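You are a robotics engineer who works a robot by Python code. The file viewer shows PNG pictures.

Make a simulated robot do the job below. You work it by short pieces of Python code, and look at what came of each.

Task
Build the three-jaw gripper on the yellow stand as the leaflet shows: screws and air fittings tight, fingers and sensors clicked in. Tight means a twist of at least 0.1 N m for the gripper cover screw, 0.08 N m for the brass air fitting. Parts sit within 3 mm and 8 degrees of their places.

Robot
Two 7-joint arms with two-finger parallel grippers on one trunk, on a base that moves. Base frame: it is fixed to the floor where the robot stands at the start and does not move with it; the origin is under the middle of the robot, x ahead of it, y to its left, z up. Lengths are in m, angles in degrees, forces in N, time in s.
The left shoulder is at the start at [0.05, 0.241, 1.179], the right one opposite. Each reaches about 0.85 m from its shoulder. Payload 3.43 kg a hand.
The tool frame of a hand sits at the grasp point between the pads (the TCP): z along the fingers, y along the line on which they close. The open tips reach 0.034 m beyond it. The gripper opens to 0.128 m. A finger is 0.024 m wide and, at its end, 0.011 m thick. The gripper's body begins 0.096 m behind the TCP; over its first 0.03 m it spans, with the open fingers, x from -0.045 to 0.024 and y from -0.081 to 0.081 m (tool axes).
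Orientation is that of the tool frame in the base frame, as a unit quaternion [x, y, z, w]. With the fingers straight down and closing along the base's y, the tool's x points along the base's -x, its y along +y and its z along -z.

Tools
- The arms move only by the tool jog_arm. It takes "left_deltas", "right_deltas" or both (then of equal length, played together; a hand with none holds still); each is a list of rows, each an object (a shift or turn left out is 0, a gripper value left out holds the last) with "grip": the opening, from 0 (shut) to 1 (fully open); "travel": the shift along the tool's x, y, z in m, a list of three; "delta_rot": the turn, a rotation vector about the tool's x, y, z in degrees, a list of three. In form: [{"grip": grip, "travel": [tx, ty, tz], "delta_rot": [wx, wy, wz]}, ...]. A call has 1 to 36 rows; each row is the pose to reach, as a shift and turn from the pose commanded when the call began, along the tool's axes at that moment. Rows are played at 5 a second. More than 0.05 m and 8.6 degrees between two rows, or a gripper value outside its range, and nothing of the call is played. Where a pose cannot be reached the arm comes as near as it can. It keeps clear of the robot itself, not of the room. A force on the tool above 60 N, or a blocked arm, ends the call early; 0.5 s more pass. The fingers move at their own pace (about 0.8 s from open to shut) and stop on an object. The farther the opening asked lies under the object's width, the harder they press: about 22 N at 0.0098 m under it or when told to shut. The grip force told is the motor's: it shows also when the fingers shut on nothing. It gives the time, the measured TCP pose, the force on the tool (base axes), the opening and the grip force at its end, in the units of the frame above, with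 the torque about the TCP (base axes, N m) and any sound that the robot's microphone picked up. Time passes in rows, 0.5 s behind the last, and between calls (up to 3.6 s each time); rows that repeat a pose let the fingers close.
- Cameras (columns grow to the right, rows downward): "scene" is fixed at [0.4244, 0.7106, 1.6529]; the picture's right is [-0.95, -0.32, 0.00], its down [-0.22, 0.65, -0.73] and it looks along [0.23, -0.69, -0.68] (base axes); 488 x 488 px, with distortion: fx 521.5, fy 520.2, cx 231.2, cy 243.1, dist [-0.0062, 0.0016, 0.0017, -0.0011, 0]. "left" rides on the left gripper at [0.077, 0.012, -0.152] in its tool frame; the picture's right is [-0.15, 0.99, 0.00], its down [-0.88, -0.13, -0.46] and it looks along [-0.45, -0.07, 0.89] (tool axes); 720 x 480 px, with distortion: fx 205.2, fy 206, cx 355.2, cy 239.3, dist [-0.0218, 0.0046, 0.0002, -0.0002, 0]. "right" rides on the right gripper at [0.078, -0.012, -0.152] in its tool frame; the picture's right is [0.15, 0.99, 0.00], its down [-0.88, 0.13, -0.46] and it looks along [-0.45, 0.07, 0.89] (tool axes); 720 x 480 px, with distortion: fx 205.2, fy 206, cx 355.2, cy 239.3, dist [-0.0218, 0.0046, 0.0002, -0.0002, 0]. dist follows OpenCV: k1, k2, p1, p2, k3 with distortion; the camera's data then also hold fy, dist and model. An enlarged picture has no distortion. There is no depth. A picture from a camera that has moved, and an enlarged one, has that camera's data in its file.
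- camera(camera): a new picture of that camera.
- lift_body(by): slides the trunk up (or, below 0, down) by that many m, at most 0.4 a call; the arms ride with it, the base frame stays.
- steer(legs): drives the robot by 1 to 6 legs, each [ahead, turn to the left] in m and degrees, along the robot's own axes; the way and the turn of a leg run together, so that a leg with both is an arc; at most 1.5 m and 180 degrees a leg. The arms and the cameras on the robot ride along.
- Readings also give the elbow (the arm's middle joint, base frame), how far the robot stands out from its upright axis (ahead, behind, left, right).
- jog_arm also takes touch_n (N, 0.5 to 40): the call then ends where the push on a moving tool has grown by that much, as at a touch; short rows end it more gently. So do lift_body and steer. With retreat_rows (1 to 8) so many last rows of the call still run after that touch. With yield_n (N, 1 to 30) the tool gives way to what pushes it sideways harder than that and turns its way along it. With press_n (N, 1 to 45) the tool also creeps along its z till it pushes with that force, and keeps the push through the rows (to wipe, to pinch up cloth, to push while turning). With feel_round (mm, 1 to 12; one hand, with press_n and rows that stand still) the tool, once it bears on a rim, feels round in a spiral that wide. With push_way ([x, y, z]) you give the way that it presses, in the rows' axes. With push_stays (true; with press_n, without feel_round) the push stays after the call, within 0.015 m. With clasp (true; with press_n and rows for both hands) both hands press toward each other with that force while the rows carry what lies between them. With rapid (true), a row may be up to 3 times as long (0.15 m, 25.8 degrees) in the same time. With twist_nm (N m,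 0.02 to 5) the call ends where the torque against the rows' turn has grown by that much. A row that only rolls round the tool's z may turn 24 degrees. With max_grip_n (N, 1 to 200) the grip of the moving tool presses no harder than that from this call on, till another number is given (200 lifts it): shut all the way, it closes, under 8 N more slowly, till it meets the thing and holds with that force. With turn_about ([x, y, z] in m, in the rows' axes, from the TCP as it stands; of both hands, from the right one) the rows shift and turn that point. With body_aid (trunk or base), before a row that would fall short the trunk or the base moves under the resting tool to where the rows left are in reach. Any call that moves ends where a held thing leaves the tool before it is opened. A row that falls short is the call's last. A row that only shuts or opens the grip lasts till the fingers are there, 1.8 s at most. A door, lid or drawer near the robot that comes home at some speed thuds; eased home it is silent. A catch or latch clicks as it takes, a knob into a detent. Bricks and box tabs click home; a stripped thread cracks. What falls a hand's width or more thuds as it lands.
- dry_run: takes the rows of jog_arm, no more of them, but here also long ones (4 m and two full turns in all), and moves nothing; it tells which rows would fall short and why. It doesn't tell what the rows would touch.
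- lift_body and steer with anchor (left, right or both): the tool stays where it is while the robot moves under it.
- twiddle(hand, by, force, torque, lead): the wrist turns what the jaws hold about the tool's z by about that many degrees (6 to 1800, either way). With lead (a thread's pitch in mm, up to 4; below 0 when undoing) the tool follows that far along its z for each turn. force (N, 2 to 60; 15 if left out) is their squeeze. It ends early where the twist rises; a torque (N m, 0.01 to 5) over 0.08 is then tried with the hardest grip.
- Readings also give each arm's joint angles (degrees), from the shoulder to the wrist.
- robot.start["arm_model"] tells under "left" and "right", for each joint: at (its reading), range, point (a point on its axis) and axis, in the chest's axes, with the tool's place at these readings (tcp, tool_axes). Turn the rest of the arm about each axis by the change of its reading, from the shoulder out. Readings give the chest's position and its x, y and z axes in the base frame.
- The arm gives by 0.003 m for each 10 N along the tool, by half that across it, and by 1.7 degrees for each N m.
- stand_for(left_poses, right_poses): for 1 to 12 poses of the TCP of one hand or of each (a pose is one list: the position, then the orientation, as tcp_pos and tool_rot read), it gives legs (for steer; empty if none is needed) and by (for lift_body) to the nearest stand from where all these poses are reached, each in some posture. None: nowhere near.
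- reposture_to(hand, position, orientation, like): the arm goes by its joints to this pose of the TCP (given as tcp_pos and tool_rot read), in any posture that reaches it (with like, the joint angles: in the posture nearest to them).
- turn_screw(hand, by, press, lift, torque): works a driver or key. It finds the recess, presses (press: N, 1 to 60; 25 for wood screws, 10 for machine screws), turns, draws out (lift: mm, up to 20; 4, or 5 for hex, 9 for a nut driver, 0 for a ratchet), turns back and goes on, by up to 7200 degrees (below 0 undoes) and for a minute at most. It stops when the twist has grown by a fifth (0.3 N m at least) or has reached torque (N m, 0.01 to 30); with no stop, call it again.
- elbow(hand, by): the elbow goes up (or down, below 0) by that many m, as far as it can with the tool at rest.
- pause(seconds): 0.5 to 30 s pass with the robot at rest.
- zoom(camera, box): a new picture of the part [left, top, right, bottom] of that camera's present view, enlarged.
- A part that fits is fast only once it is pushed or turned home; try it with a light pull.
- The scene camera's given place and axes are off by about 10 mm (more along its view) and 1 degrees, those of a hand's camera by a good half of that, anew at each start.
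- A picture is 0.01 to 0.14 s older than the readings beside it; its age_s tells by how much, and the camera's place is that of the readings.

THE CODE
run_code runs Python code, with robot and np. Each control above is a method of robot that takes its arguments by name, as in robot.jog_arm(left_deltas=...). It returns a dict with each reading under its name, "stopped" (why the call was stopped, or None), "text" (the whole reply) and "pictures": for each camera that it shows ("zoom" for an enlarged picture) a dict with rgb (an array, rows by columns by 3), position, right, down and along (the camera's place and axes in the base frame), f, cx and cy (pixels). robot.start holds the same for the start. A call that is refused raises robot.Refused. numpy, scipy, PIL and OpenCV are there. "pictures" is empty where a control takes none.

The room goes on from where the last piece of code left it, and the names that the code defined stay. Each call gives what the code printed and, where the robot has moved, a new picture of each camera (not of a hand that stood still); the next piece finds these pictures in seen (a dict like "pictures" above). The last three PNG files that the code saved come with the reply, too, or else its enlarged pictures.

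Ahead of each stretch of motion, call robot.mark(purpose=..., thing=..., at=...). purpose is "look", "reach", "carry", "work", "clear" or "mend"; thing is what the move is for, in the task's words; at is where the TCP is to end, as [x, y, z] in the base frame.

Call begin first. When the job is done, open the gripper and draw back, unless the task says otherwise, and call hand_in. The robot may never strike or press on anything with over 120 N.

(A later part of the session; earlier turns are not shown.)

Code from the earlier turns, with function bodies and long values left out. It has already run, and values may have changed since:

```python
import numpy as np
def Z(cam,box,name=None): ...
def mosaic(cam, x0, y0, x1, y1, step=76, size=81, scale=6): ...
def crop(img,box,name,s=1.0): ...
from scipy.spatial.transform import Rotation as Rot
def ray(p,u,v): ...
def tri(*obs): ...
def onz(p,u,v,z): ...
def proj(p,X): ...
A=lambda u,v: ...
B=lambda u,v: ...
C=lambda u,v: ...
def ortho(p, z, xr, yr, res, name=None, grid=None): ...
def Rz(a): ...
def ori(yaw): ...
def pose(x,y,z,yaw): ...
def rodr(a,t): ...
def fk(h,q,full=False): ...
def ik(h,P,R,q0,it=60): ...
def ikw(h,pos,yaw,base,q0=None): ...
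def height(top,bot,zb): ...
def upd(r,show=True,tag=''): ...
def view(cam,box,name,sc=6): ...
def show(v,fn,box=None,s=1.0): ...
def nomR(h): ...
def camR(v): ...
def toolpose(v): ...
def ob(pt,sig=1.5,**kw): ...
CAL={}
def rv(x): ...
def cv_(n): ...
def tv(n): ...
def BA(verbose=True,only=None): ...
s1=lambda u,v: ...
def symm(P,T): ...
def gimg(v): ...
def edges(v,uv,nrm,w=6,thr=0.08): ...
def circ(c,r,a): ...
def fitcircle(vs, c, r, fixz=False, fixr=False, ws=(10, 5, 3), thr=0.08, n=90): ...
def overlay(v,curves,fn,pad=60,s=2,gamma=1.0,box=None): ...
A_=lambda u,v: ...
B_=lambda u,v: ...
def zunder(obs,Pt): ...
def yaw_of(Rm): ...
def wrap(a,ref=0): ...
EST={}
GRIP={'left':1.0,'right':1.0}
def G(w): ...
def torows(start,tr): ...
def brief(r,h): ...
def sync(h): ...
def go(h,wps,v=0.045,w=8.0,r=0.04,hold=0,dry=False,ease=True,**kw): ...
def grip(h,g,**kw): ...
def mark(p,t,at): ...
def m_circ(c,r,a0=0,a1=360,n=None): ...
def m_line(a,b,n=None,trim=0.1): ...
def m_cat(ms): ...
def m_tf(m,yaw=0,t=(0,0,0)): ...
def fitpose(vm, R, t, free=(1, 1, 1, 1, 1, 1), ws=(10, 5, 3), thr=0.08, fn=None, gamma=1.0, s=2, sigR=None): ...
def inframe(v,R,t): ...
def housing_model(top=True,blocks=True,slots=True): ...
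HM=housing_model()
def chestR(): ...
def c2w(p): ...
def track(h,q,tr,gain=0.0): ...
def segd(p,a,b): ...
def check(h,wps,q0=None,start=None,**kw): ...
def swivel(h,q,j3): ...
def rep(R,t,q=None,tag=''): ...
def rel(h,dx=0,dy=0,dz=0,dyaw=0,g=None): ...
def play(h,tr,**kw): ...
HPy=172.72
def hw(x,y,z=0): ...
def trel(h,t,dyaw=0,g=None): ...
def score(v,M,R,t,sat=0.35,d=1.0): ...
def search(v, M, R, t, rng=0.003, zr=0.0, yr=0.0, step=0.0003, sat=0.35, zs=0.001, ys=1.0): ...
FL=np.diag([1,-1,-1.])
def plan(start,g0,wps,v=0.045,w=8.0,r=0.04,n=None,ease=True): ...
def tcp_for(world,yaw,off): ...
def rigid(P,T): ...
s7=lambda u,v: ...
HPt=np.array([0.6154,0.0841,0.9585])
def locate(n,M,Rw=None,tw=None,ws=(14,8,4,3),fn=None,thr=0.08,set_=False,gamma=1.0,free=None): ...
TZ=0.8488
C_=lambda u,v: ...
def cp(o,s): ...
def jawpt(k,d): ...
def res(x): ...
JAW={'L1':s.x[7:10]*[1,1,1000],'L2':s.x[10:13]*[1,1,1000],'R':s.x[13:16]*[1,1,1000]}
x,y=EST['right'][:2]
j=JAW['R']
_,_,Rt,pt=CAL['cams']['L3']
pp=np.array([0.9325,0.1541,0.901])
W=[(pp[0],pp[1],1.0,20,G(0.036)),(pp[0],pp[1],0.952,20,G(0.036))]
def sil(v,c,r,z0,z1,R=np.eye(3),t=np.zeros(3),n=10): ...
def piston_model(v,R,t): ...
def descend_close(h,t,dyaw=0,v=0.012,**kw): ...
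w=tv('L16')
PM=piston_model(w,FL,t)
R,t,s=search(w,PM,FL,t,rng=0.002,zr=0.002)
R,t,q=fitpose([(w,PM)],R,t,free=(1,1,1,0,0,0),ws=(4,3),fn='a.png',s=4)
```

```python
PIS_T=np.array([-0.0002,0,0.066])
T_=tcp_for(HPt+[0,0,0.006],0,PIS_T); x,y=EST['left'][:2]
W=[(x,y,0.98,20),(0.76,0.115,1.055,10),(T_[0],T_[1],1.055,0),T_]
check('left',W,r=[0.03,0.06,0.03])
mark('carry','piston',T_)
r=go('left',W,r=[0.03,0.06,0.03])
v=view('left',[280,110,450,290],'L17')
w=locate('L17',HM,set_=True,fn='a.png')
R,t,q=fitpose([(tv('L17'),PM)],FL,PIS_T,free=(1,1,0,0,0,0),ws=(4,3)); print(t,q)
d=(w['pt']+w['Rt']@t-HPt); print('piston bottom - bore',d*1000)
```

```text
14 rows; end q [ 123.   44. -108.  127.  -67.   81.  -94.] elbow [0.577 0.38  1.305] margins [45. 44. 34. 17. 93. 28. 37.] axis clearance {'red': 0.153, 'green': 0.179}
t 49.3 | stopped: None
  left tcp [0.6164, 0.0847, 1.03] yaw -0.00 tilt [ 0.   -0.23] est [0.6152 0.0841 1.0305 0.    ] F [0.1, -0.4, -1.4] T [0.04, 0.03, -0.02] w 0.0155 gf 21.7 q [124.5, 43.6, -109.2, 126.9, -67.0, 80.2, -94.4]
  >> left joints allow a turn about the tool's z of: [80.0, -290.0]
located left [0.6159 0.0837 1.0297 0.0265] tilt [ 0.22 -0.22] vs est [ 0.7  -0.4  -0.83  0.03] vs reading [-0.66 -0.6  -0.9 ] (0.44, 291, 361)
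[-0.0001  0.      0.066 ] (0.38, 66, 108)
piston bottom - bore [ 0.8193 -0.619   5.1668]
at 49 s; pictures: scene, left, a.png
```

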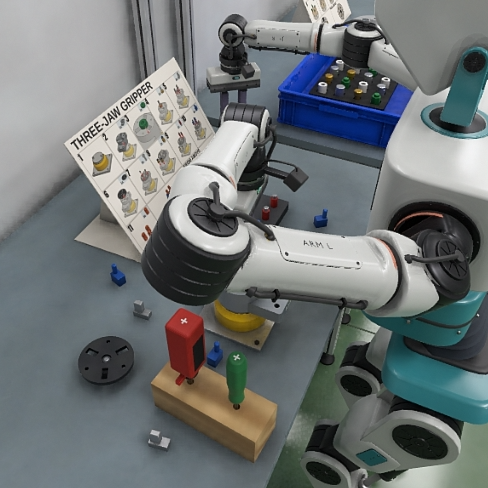

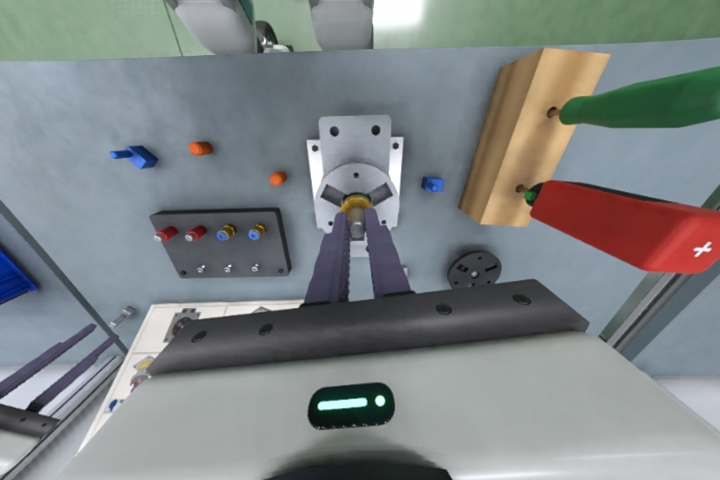

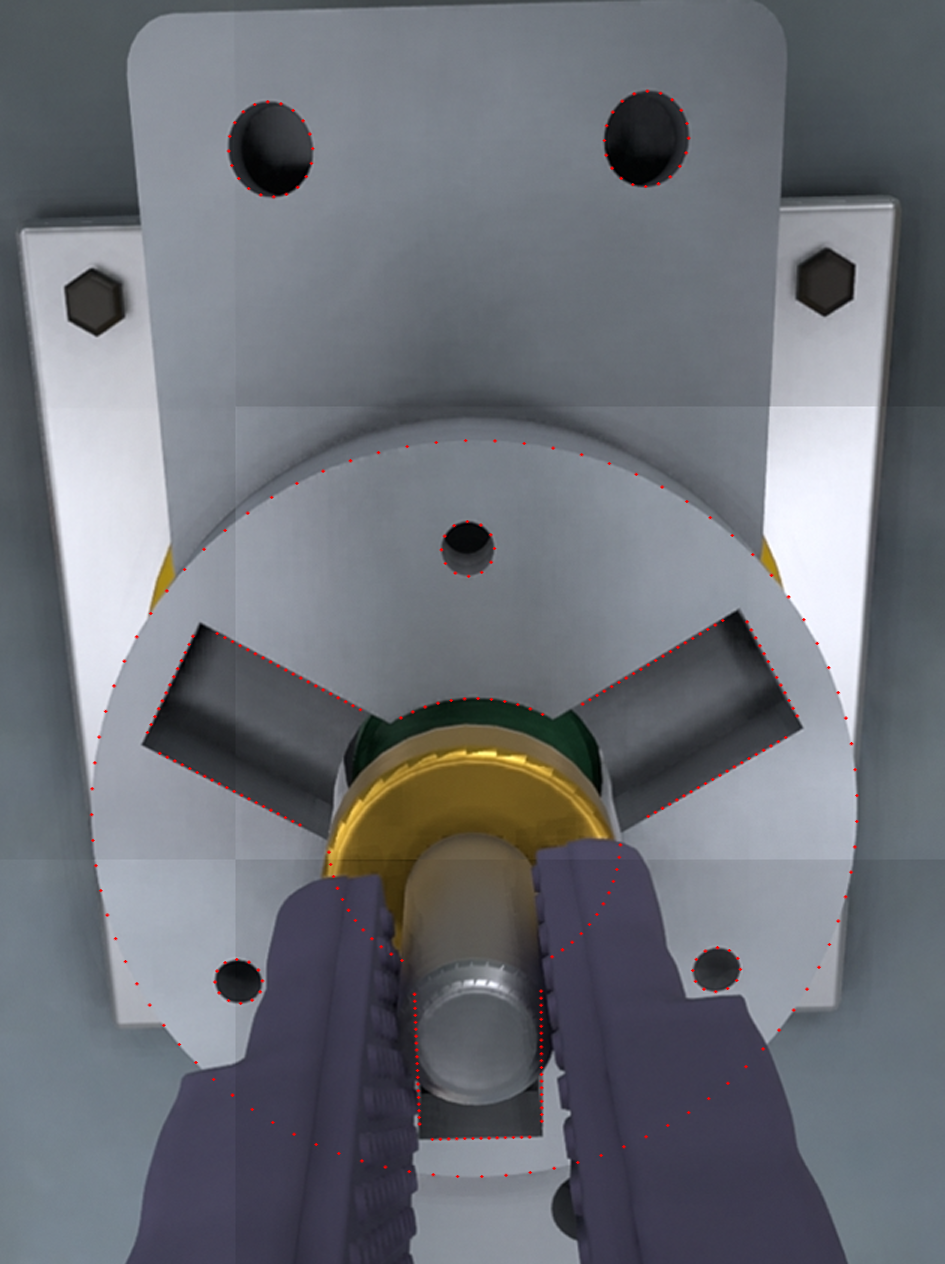

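```python
W=[rel('left',-d[0],-d[1],-0.002),rel('left',-d[0],-d[1],-0.034)]
mark('carry','piston',rel('left',-d[0],-d[1],-0.031))
tr=np.vstack([plan(EST['left'],GRIP['left'],[W[0]],v=0.002,ease=False),plan(np.array(W[0]),GRIP['left'],[W[1]],v=0.0045)])
r=play('left',tr,touch_n=5)
v=view('left',[280,110,450,290],'L18')
w=locate('L18',HM,fn='a.png')
R,t,q=fitpose([(tv('L18'),m_cat([m_circ((0,0,0.052),0.006),sil(tv('L18'),(0,0),0.008,0.03,0.05,FL,PIS_T)]))],FL,PIS_T,free=(1,1,0,0,0,0),ws=(4,3)); print(t,q)
d=(w['pt']+w['Rt']@t-HPt); print('piston bottom - bore',d*1000)
```

```text
t 51.9 | stopped: stopped in row 10 (left hand): the force on the tool changed by as much as was asked; the commanded pose now lies on the row's line, as far along as the tool got
  left tcp [0.6143, 0.0841, 0.9989] yaw 0.00 tilt [ 0.11 -0.23] est [0.6151 0.0843 0.9989 0.0265] F [0.2, 1.3, 0.5] T [0.02, -0.04, 0.02] w 0.0155 gf 22.0 q [120.8, 43.4, -111.3, 128.6, -72.2, 77.1, -92.5]
  >> left joints allow a turn about the tool's z of: [80.0, -280.0]
  >> stopped in row 10 (left hand): the force on the tool changed by as much as was asked; the commanded pose now lies on the row's line, as far along as the tool got
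located left [ 0.615   0.0835  0.9985 -0.0293] tilt [ 0.22 -0.19] vs est [-0.07 -0.76 -0.37 -0.06] vs reading [-0.03 -0.42 -0.39] (0.45, 291, 361)
[-0.0003 -0.0001  0.066 ] (0.29, 27, 45)
piston bottom - bore [  0.1928  -0.8201 -25.9972]
at 52 s; pictures: scene, left, a.png
```

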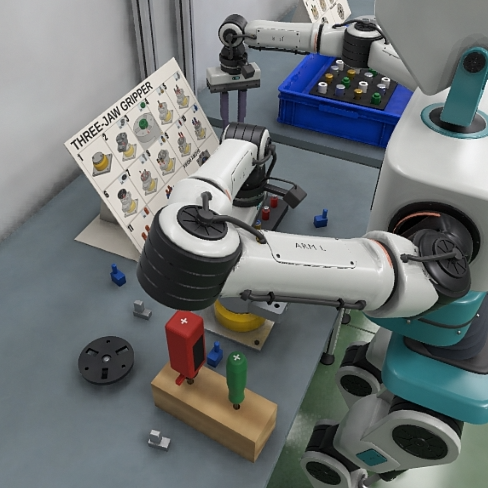

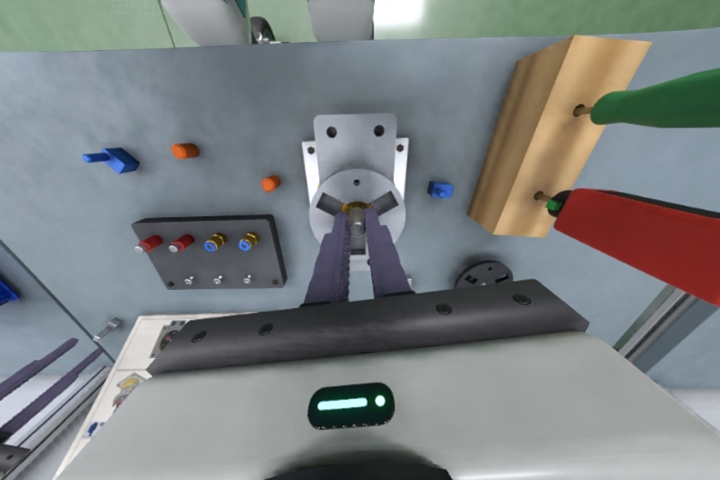

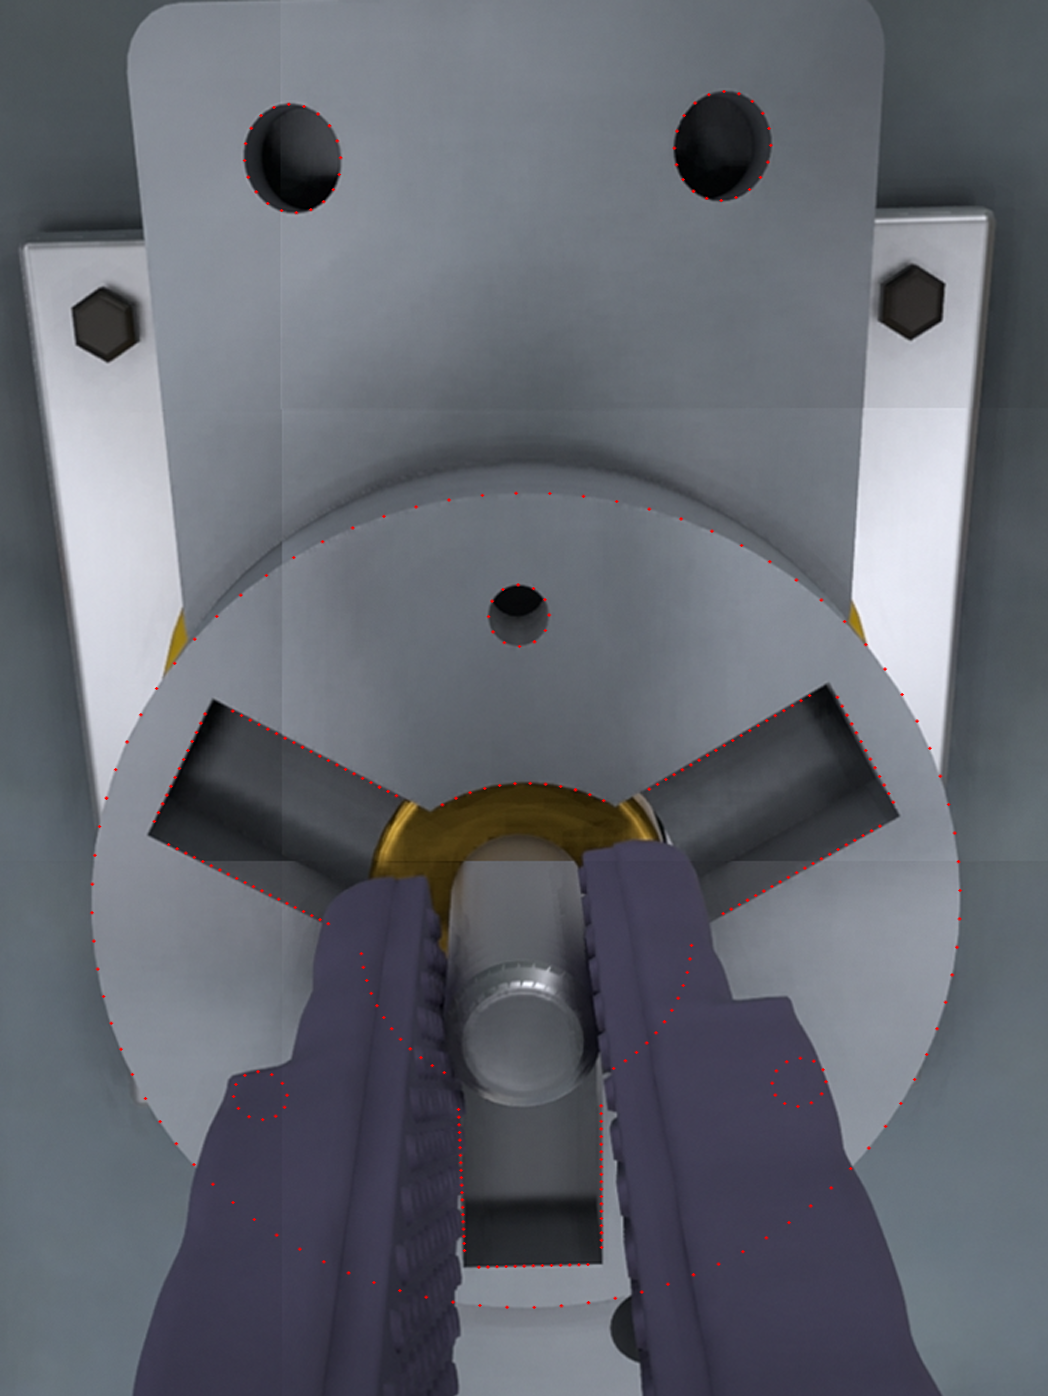

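```python
EST['left']=np.array([0.615,0.0837,0.9985,0.0])
T_=rel('left',-0.0001,0.0005,0)
mark('clear','piston',T_)
r=play('left',np.array([np.r_[T_,0.0],np.r_[T_,G(0.032)]]))
j=JAW['L1']; x,y=EST['left'][:2]
W=[(x,y,1.05,0,G(0.032)),(j[0],j[1],1.02,j[2],G(0.03)),(j[0],j[1],0.937,j[2],G(0.03))]
check('left',W,r=[0.02,0.05])
mark('reach','jaw',W[-1])
r=go('left',W,r=[0.02,0.05])
def jaw_model(inner=True):
    a,b,Wd,Hh,px,py,hs=0.0208,0.011,0.0078,0.0128,0.008,0.005,0.036
    ms=[m_line((-a,-Wd,Hh),(-a,Wd,Hh)),m_line((-a,Wd,Hh),(0.0,Wd,Hh)),m_line((-a,-Wd,Hh),(0.0,-Wd,Hh)),m_line((-a,-Wd,0.0003),(-a,Wd,0.0003)),m_line((-px,-py,Hh),(-px,py,Hh)),
        m_line((-px,py,Hh),(-px,py,hs)),m_line((-px,-py,Hh),(-px,-py,hs)),m_line((-px,-py,hs),(-px,py,hs)),m_line((px,-py,hs),(px,py,hs)),m_line((-px,py,hs),(px,py,hs)),m_line((-px,-py,hs),(px,-py,hs))]
    return m_cat(ms)
JM=jaw_model()
def findjaw(h,n,j,fn):
    view(h,[295,165,415,245],n); w=cv_(n)
    R,t,s=search(w,JM,Rz(j[2]).as_matrix(),[j[0],j[1],TZ],rng=0.003,step=0.0004,yr=2,ys=2)
    R,t,q=fitpose([(w,JM)],R,t,free=(1,1,0,0,0,1),ws=(4,3),fn=fn,s=5); rep(R,t,q,n)
    tt=w['Rt'].T@(t-w['pt']); dy=wrap(np.degrees(np.arctan2(R[1,0],R[0,0]))-yaw_of(w['Rt'])); print('in tool',tt,dy,s); return tt,dy
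jr=findjaw('right','R19',JAW['R'],'a.png'); jl=findjaw('left','L19',JAW['L1'],'b.png')
v=view('scene',[195,255,300,340],'S19'); show(v,'c.png',s=2.5)
```

```text
t 52.8 | stopped: None
  left tcp [0.6159, 0.0853, 0.9984] yaw 0.00 tilt [ 0.11 -0.23] est [0.6149 0.0842 0.9985 0.    ] F [0.5, 0.5, -0.1] T [-0.01, -0.02, -0.01] w 0.032 gf 0.1 q [120.8, 43.6, -111.3, 128.8, -72.2, 77.2, -92.5]
  >> left joints allow a turn about the tool's z of: [80.0, -280.0]
12 rows; end q [ 107.   42. -116.   91.  -78.   76. -130.] elbow [0.608 0.369 1.242] margins [45. 65. 31. 16. 86. 30. 42.] axis clearance {'red': 0.168, 'green': 0.193}
t 55.5 | stopped: None
  left tcp [0.8015, 0.151, 0.94] yaw -2.29 tilt [ 0.11 -0.  ] est [ 0.801   0.1489  0.937  -2.2764] F [-0.3, -0.1, -0.2] T [0.02, -0.03, 0.01] w 0.0301 gf 0.1 q [106.5, 42.6, -114.9, 90.7, -77.8, 76.5, -129.7]
  >> left joints allow a turn about the tool's z of: [40.0, -310.0]
R19 pos [ 0.8153 -0.4672  0.8488] yaw -56.49 tilt [0. 0.] (0.63, 110, 151)
in tool [-0.0012 -0.0001  0.0878] -0.1946179754353352 0.817477015602113
L19 pos [0.802  0.1491 0.8488] yaw -1.60 tilt [0. 0.] (0.91, 97, 151)
in tool [ 0.0003 -0.0015  0.0916] 0.5250589357953572 0.8781361892416154
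at 56 s; pictures: scene, left, a.png, b.png, c.png
```

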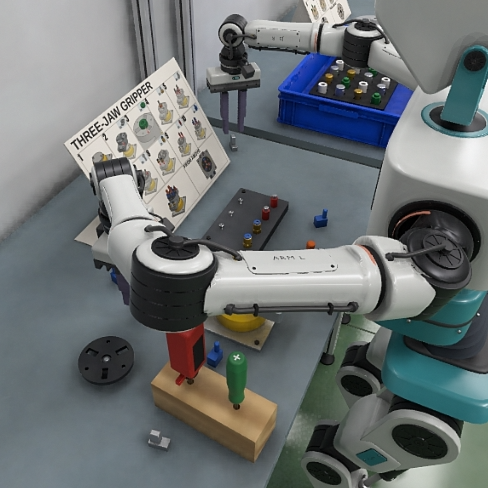

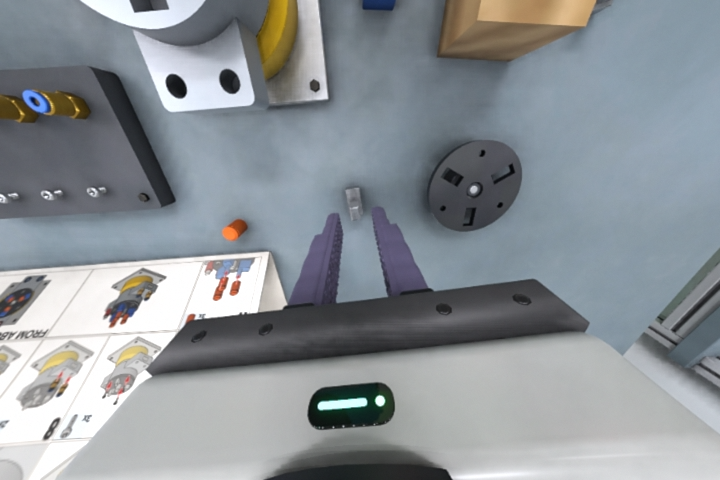

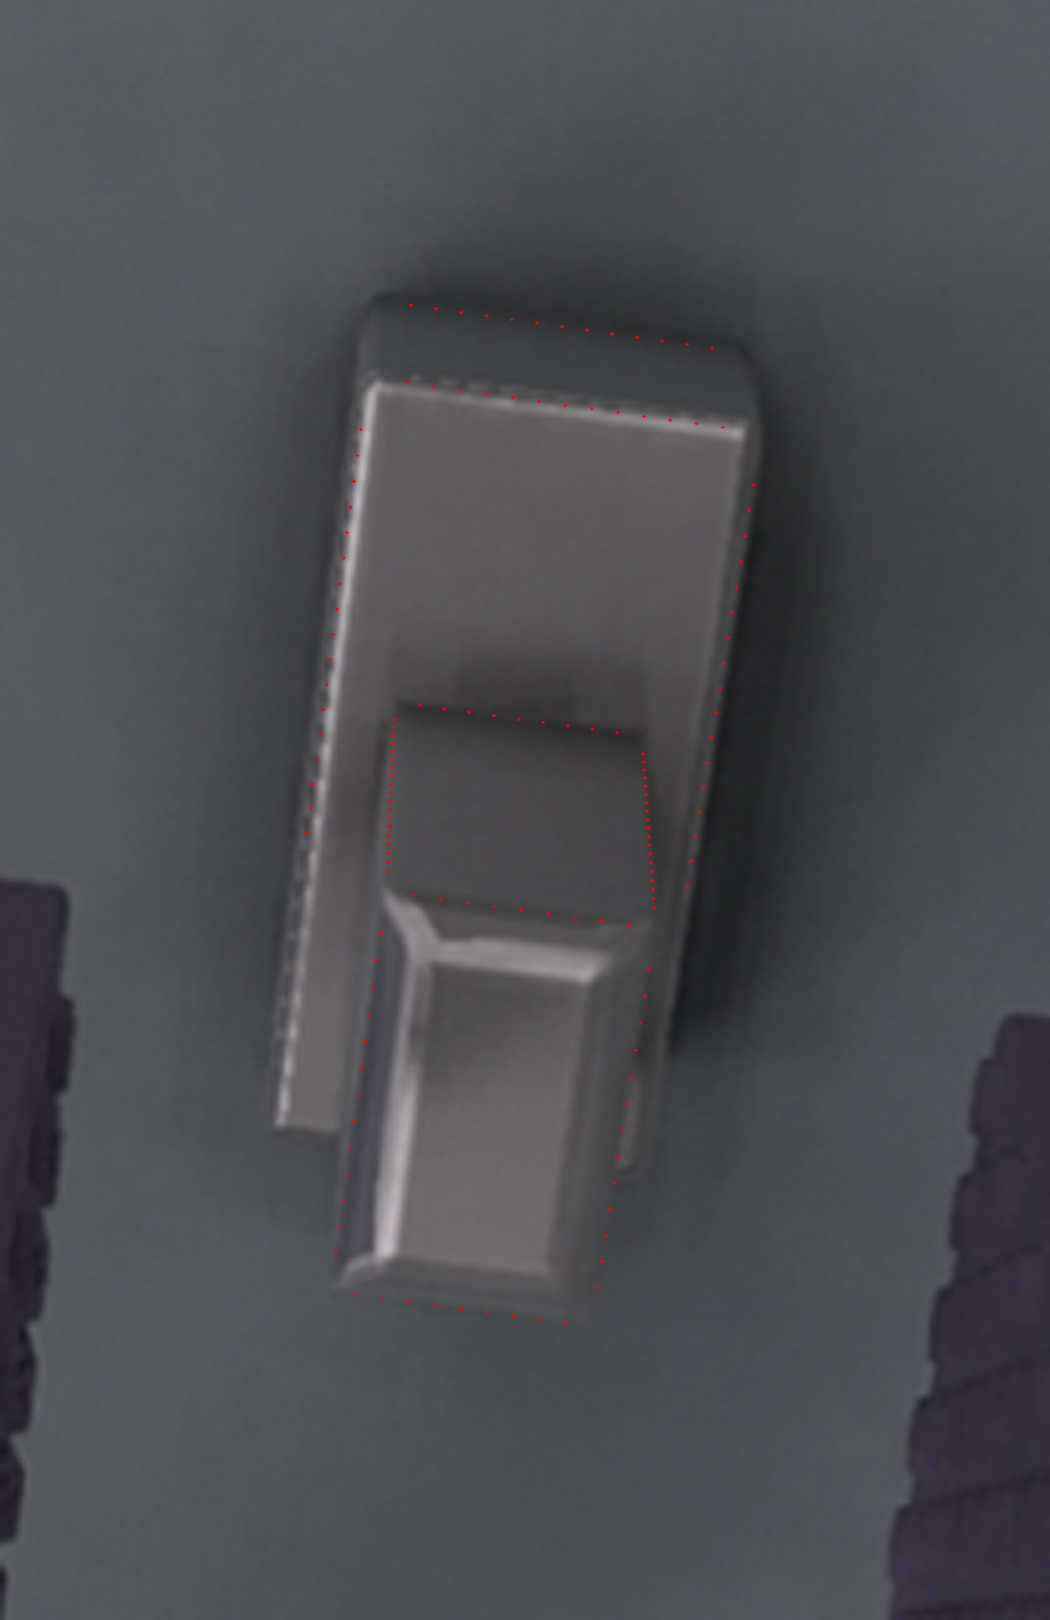

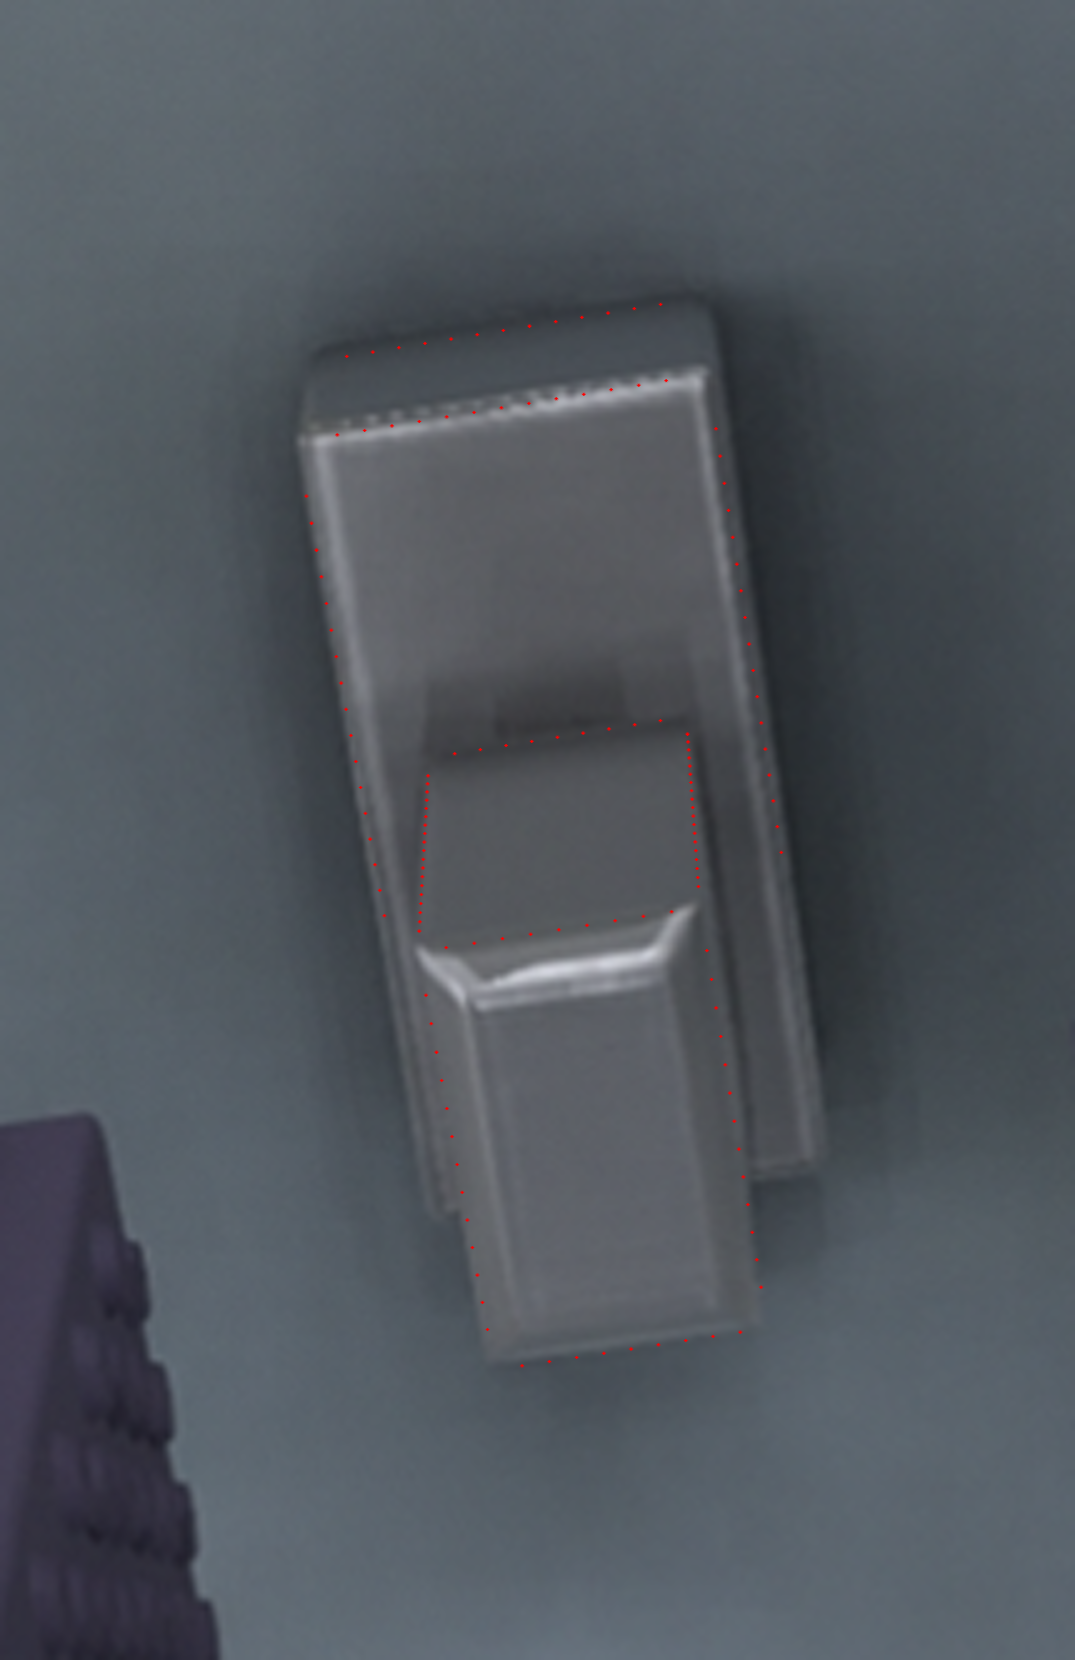

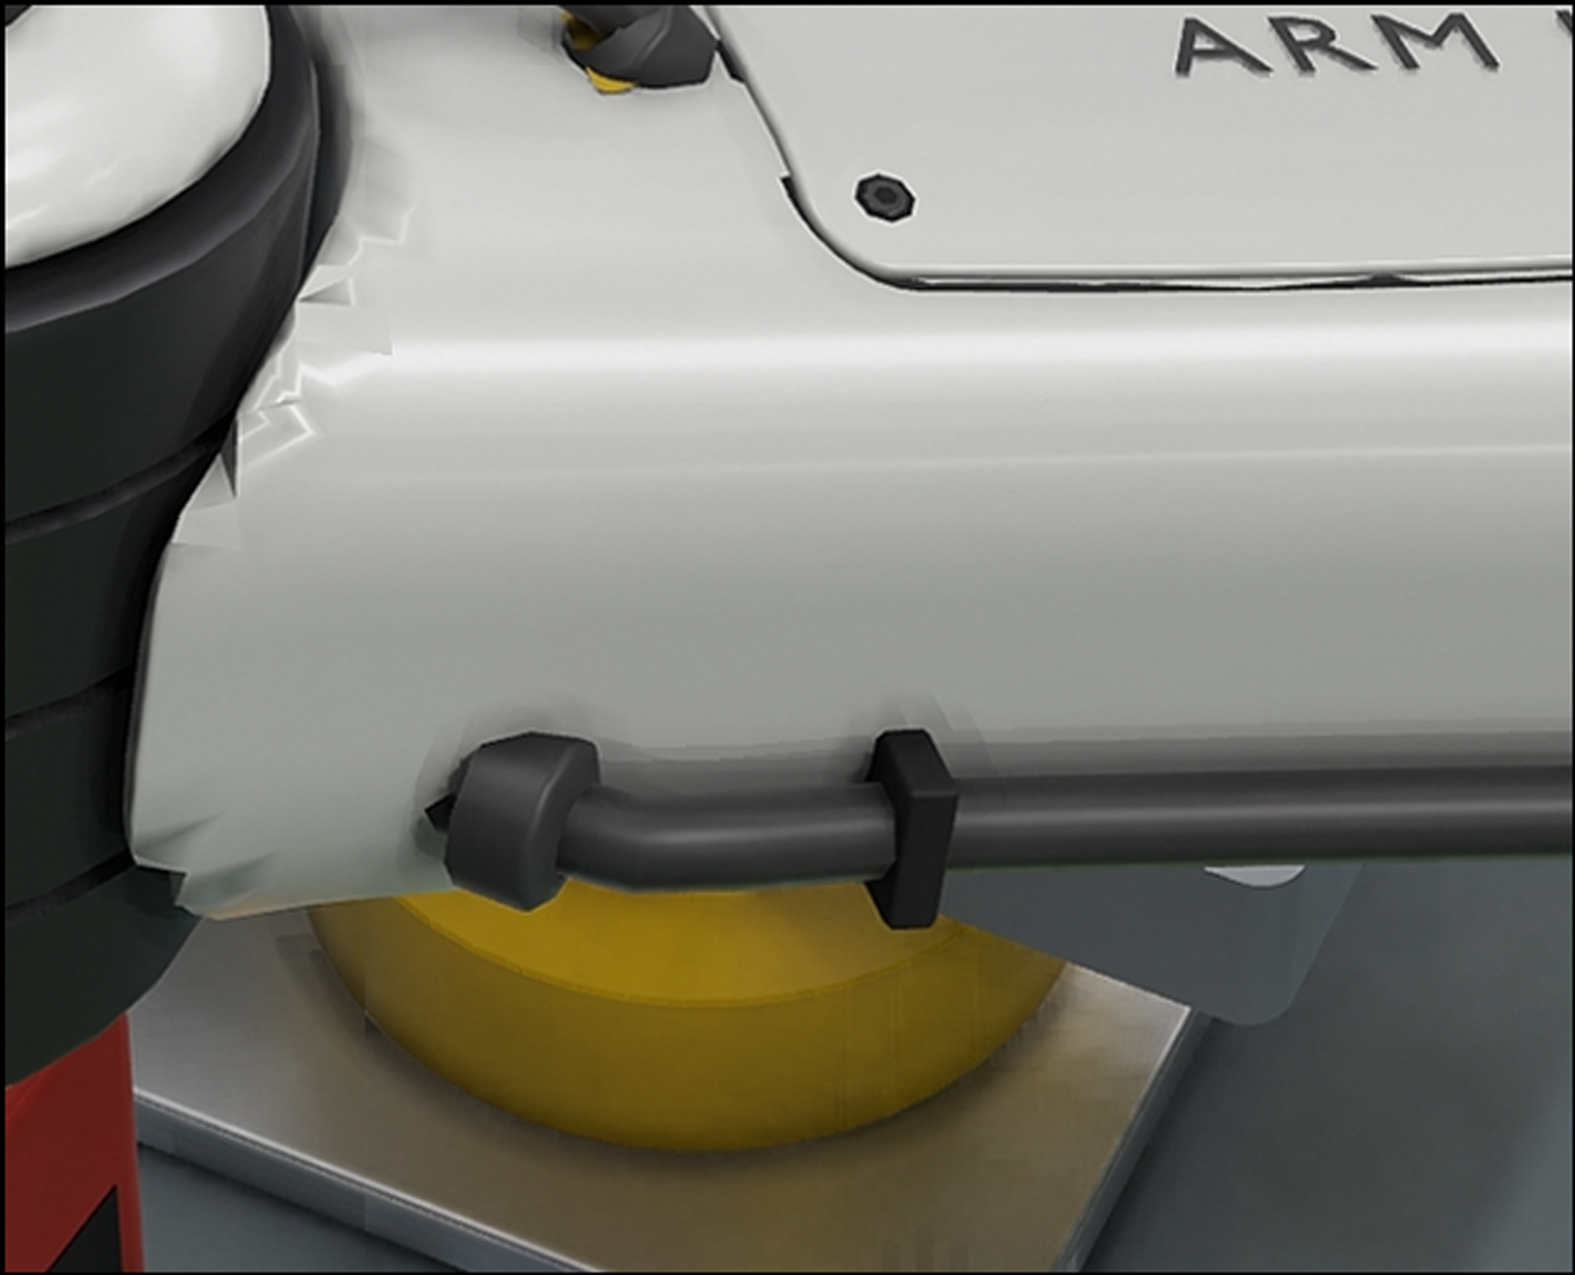

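```python
t_=(jr[0][0],jr[0][1],jr[0][2]-0.0545)
mark('reach','jaw',trel('right',t_))
r=descend_close('right',t_)
print('left now',r['left_tcp_pos'])
def held(h,n,M,R0_,t0,fn=None,box=(295,165,415,265),rng=0.002,zr=0.002,free=(1,1,1,0,0,0),new=True,s=4,thr=0.08,gamma=1.0):
    if new: view(h,list(box),n)
    w=tv(n); R,t,sc=search(w,M,R0_,t0,rng=rng,zr=zr)
    R,t,q=fitpose([(w,M)],R,t,free=free,ws=(4,3),fn=fn,s=s,thr=thr,gamma=gamma); print('held',t.round(5),np.degrees(Rot.from_matrix(R@R0_.T).as_rotvec()).round(2),q,round(sc,2)); return R,t
JR=np.diag([-1,1,-1.])   # jaw frame in tool frame: outward = -x
Rj,tj=held('right','R20',JM,JR,[0,0,0.0545],'a.png',zr=0)
```

```text
t 57.4 | stopped: None
  right tcp [0.8146, -0.4676, 0.9035] yaw -56.21 tilt [0.11 0.2 ] est [  0.8151  -0.4691   0.9037 -56.5416] F [0.3, 0.7, 0.7] T [-0.03, -0.03, 0.0] w 0.0094 gf 21.8 q [86.3, 35.1, -91.3, 46.8, -89.8, 85.4, -120.6]
  >> right joints allow a turn about the tool's z of: [290.0, -50.0]
left now [0.8015, 0.1509, 0.9402]
held [-0.0001 -0.0002  0.0524] [0. 0. 0.] (0.57, 83, 151) 0.76
at 57 s; pictures: scene, right, a.png
```

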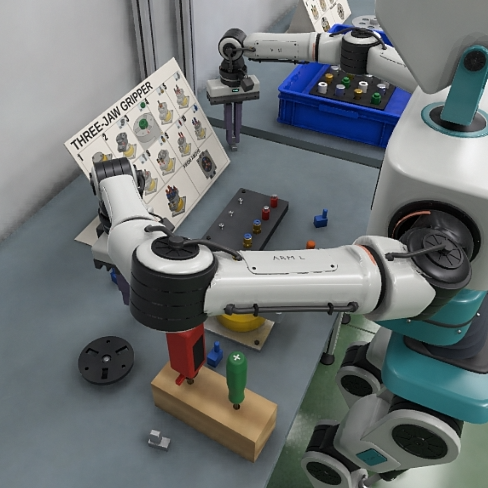

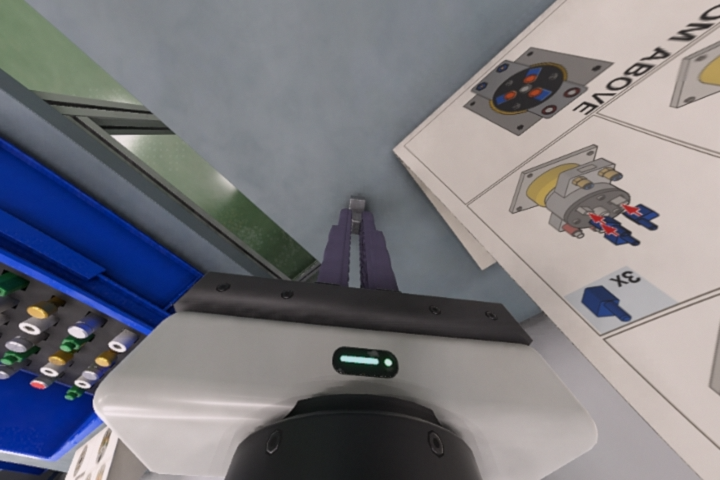

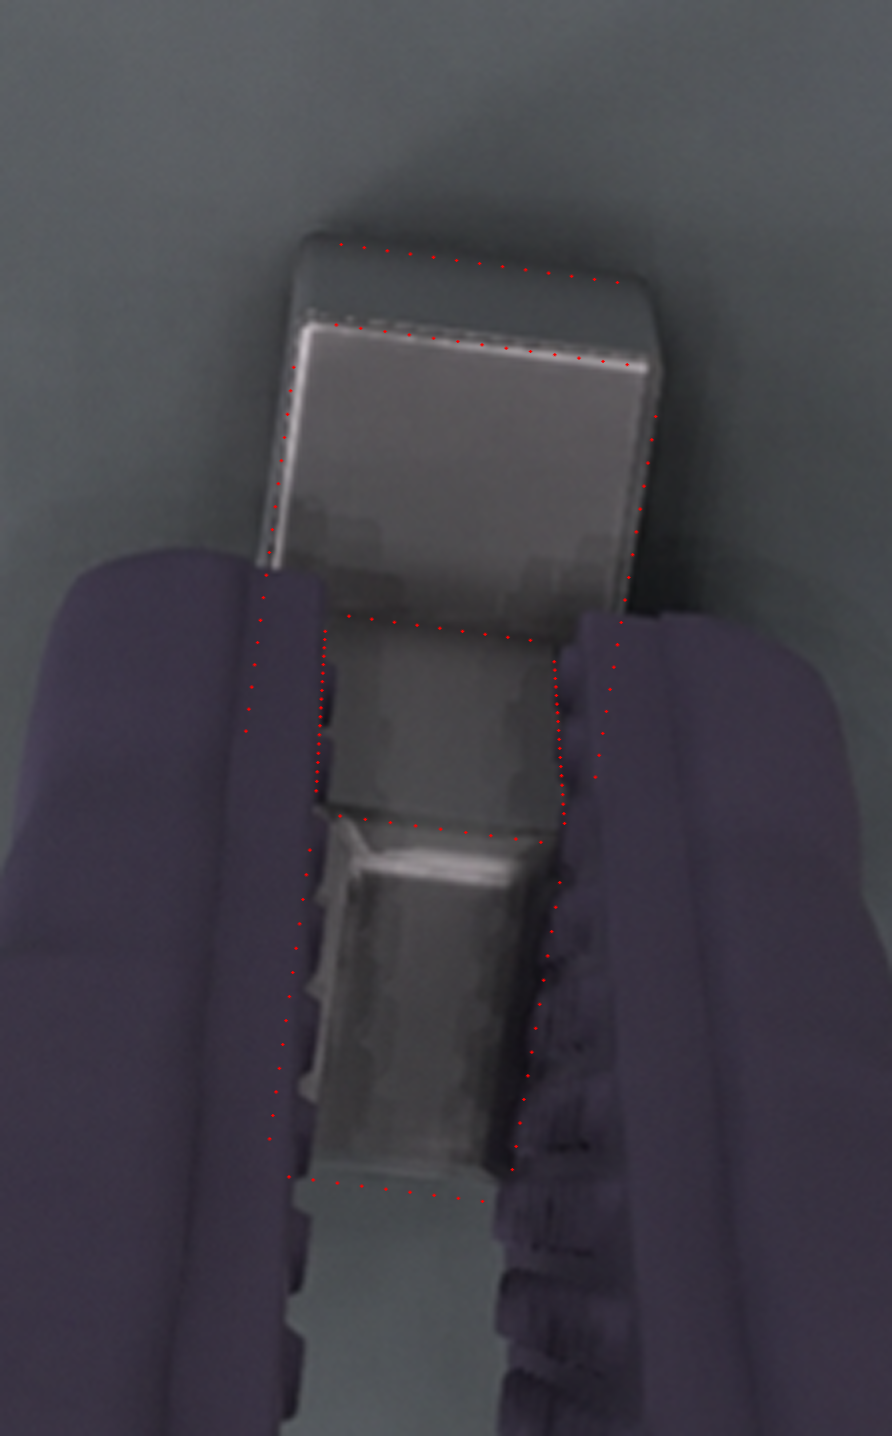

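```python
a,b,Wd,Hh,px,py,hs=0.0208,0.011,0.0078,0.0128,0.008,0.005,0.036
JH=m_cat([m_line((-a,-Wd,Hh),(-a,Wd,Hh)),m_line((-a,Wd,Hh),(-0.01,Wd,Hh)),m_line((-a,-Wd,Hh),(-0.01,-Wd,Hh)),m_line((-a,-Wd,0.0003),(-a,Wd,0.0003)),m_line((-px,-py,Hh),(-px,py,Hh),trim=0.2),m_line((-px,-py,hs),(-px,py,hs),trim=0.2),m_line((px,-py,hs),(px,py,hs),trim=0.2)])
Rj,tj=held('right','R20',JH,JR,[0,0,0.0545],None,zr=0,free=(1,1,0,0,0,0),new=False)
def slotpos(a,r,z): return HPt+np.array([r*np.cos(np.radians(a)),r*np.sin(np.radians(a)),z])
aS=HPy+60-360
T_=tcp_for(slotpos(aS,0.0335,0.005),aS,tj); x,y=EST['right'][:2]
W=[(x,y,0.98,-56.5),(0.72,-0.28,1.06,-85),(T_[0],T_[1],1.06,aS),T_]
check('right',W,r=[0.03,0.06,0.03]); go('right',W,r=[0.03,0.06,0.03],dry=True)
mark('carry','jaw',T_)
r=go('right',W,r=[0.03,0.06,0.03])
v=view('right',[280,110,450,290],'R21')
w=locate('R21',HM,set_=True,fn='a.png')
Rj,tj=held('right','R21',JH,JR,tj,'b.png',zr=0,rng=0.0006,free=(1,1,0,0,0,0),new=False)
def jawerr(w,tj,aS):
    d=Rz(-aS).apply(w['pt']+w['Rt']@tj-HPt); print('post radial, tangential, height',d*1000,'yaw err',wrap(yaw_of(w['Rt'])-aS)); return d
d=jawerr(w,tj,aS)
```

```text
held [-0.0007 -0.      0.0545] [0. 0. 0.] (0.44, 46, 71) 0.84
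20 rows; end q [106.  -9. -90.  90. -74.  87.  37.] elbow [ 0.575 -0.242  1.262] margins [61. 14. 56. 45. 74. 15. 52.] axis clearance {'red': 0.313, 'green': 0.341}
20 rows; every row is in reach
t 61.8 | stopped: None
  right tcp [0.5922, 0.057, 1.0184] yaw -127.02 tilt [0.21 0.1 ] est [   0.5955    0.058     1.018  -127.28  ] F [-0.7, 0.4, -0.5] T [0.02, -0.02, 0.0] w 0.0094 gf 21.8 q [105.8, -8.7, -90.2, 90.7, -74.6, 87.3, 37.4]
  >> right joints allow a turn about the tool's z of: [140.0, -210.0]
located right [   0.5927    0.0566    1.0171 -126.8213] tilt [0.22 0.1 ] vs est [-2.82 -1.38 -0.9   0.46] vs reading [ 0.46 -0.7  -1.69] (0.33, 313, 361)
held [-0.0004  0.0005  0.0545] [0. 0. 0.] (0.49, 39, 71) 0.88
post radial, tangential, height [35.8332 -0.8092  4.1042] yaw err 0.45875318846356095
at 62 s; pictures: scene, right, a.png, b.png
```

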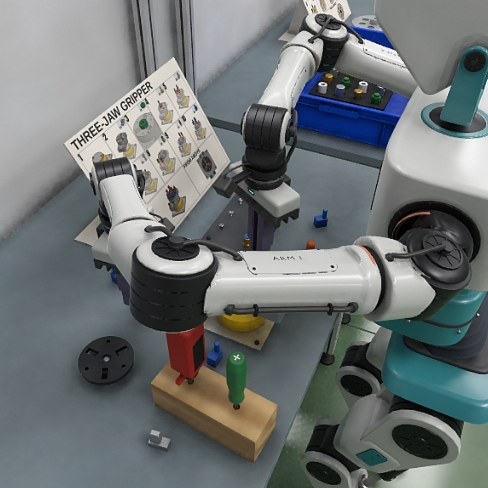

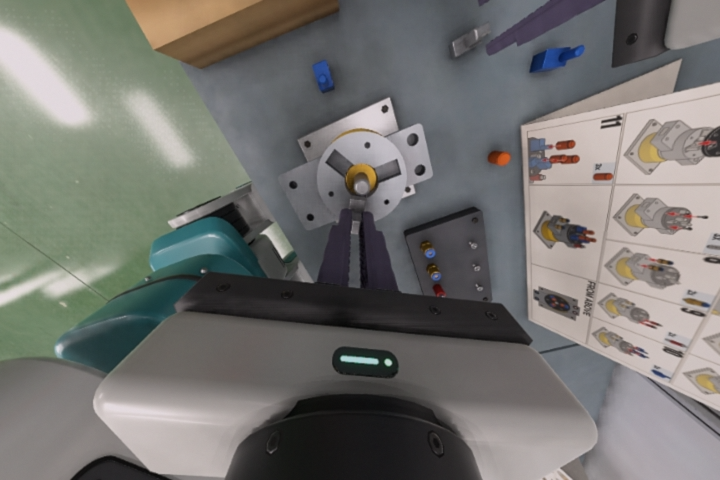

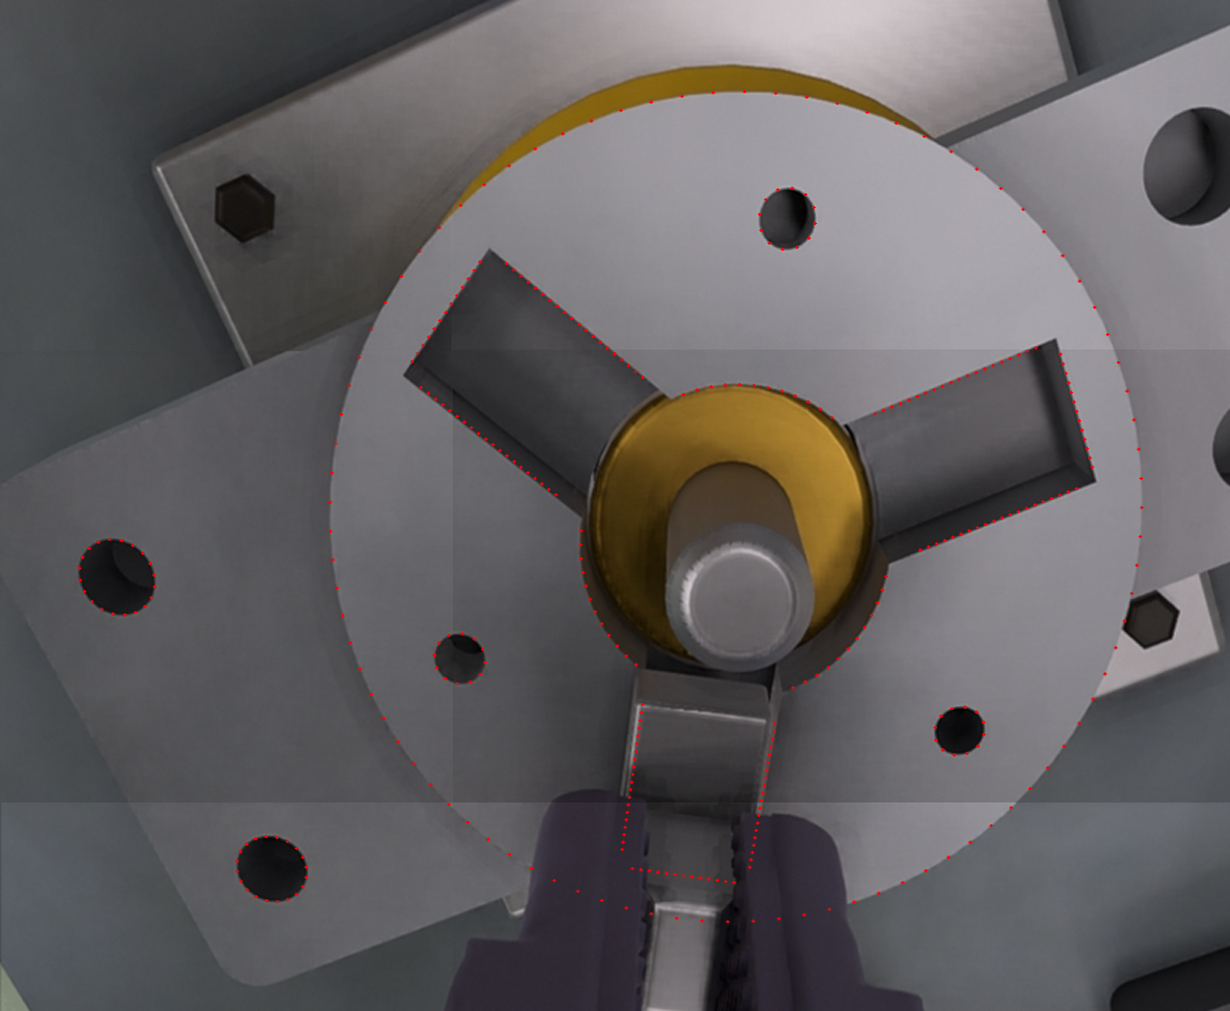

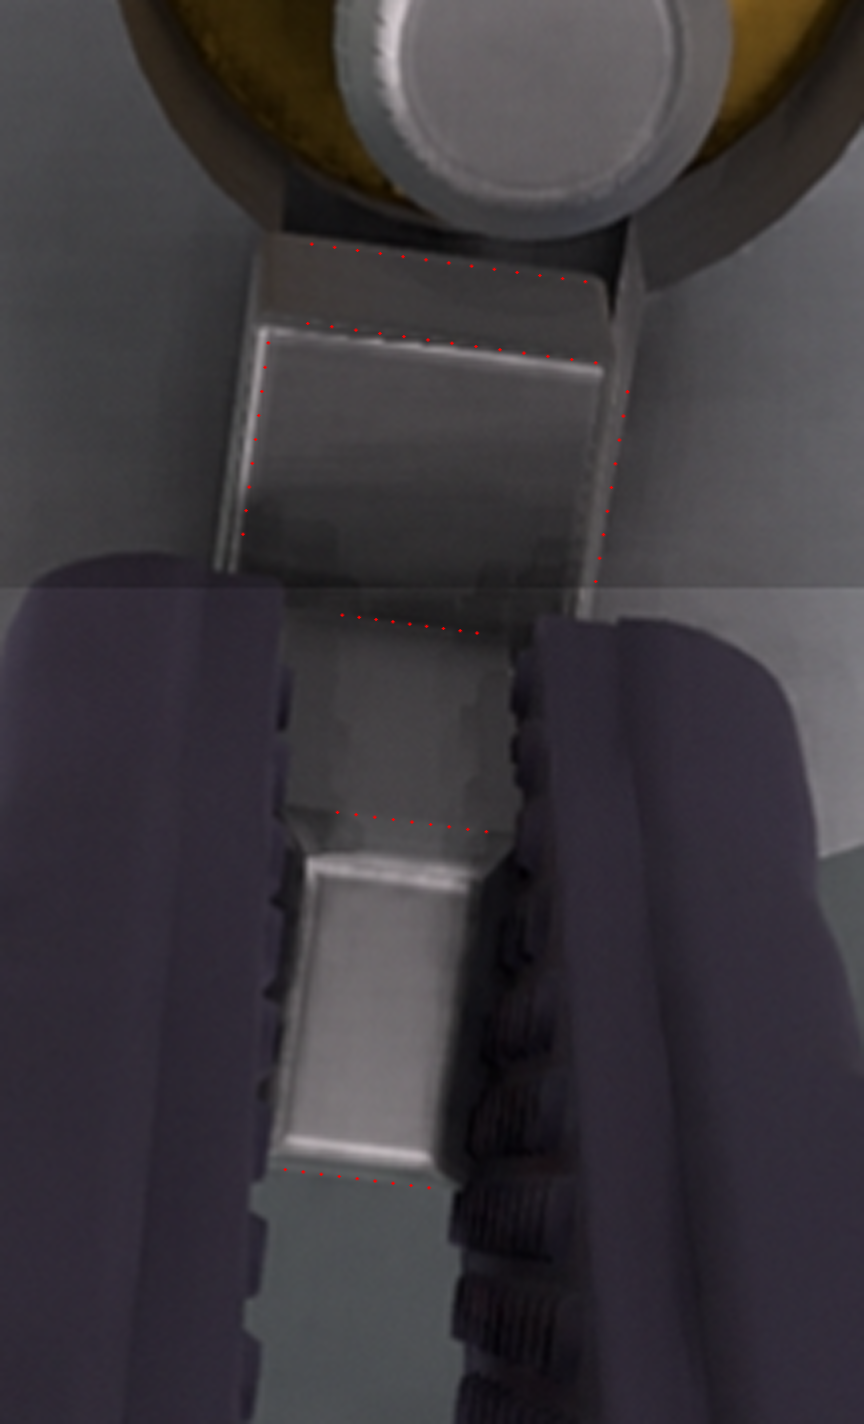

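```python
tj=np.array([-0.0006,0,0.0545]); d=jawerr(w,tj,aS)
def jawmove(h,d,aS,z,r0=0.0301):
    e=Rz(aS).apply(np.array([r0,0,z])-d); return rel(h,e[0],e[1],e[2],wrap(aS-EST[h][3]))
T_=jawmove('right',d,aS,0.0015); mark('carry','jaw',T_)
r=go('right',[T_],v=0.003)
v=view('right',[280,110,450,290],'R22')
w=locate('R22',HM,set_=True); d=jawerr(w,tj,aS)
show(v,'a.png',[300,380,620,780],4)
print(fitcircle([(w,(0,360))],HPt+[0,0,0.026],0.006,fixz=True,ws=(5,3))[0][:3]-HPt)
```

```text
post radial, tangential, height [35.9959 -1.2884  4.1027] yaw err 0.45875318846356095
t 62.7 | stopped: None
  right tcp [0.5957, 0.0614, 1.0154] yaw -127.43 tilt [ 0.05 -0.1 ] est [   0.5973    0.0605    1.0145 -127.28  ] F [0.2, -0.3, -0.2] T [0.03, 0.03, 0.01] w 0.0094 gf 22.1 q [105.5, -9.7, -90.5, 89.0, -74.8, 87.2, 37.1]
  >> right joints allow a turn about the tool's z of: [140.0, -210.0]
located right [   0.5967    0.0616    1.0148 -127.3465] tilt [ 0.2  -0.01] vs est [-0.6   1.02  0.29 -0.07] vs reading [ 0.57 -0.88 -0.31] (0.3, 305, 361)
post radial, tangential, height [29.7499 -1.0395  1.7952] yaw err -0.0664604393557795
[-0.0006 -0.      0.026 ]
at 63 s; pictures: scene, right, a.png
```

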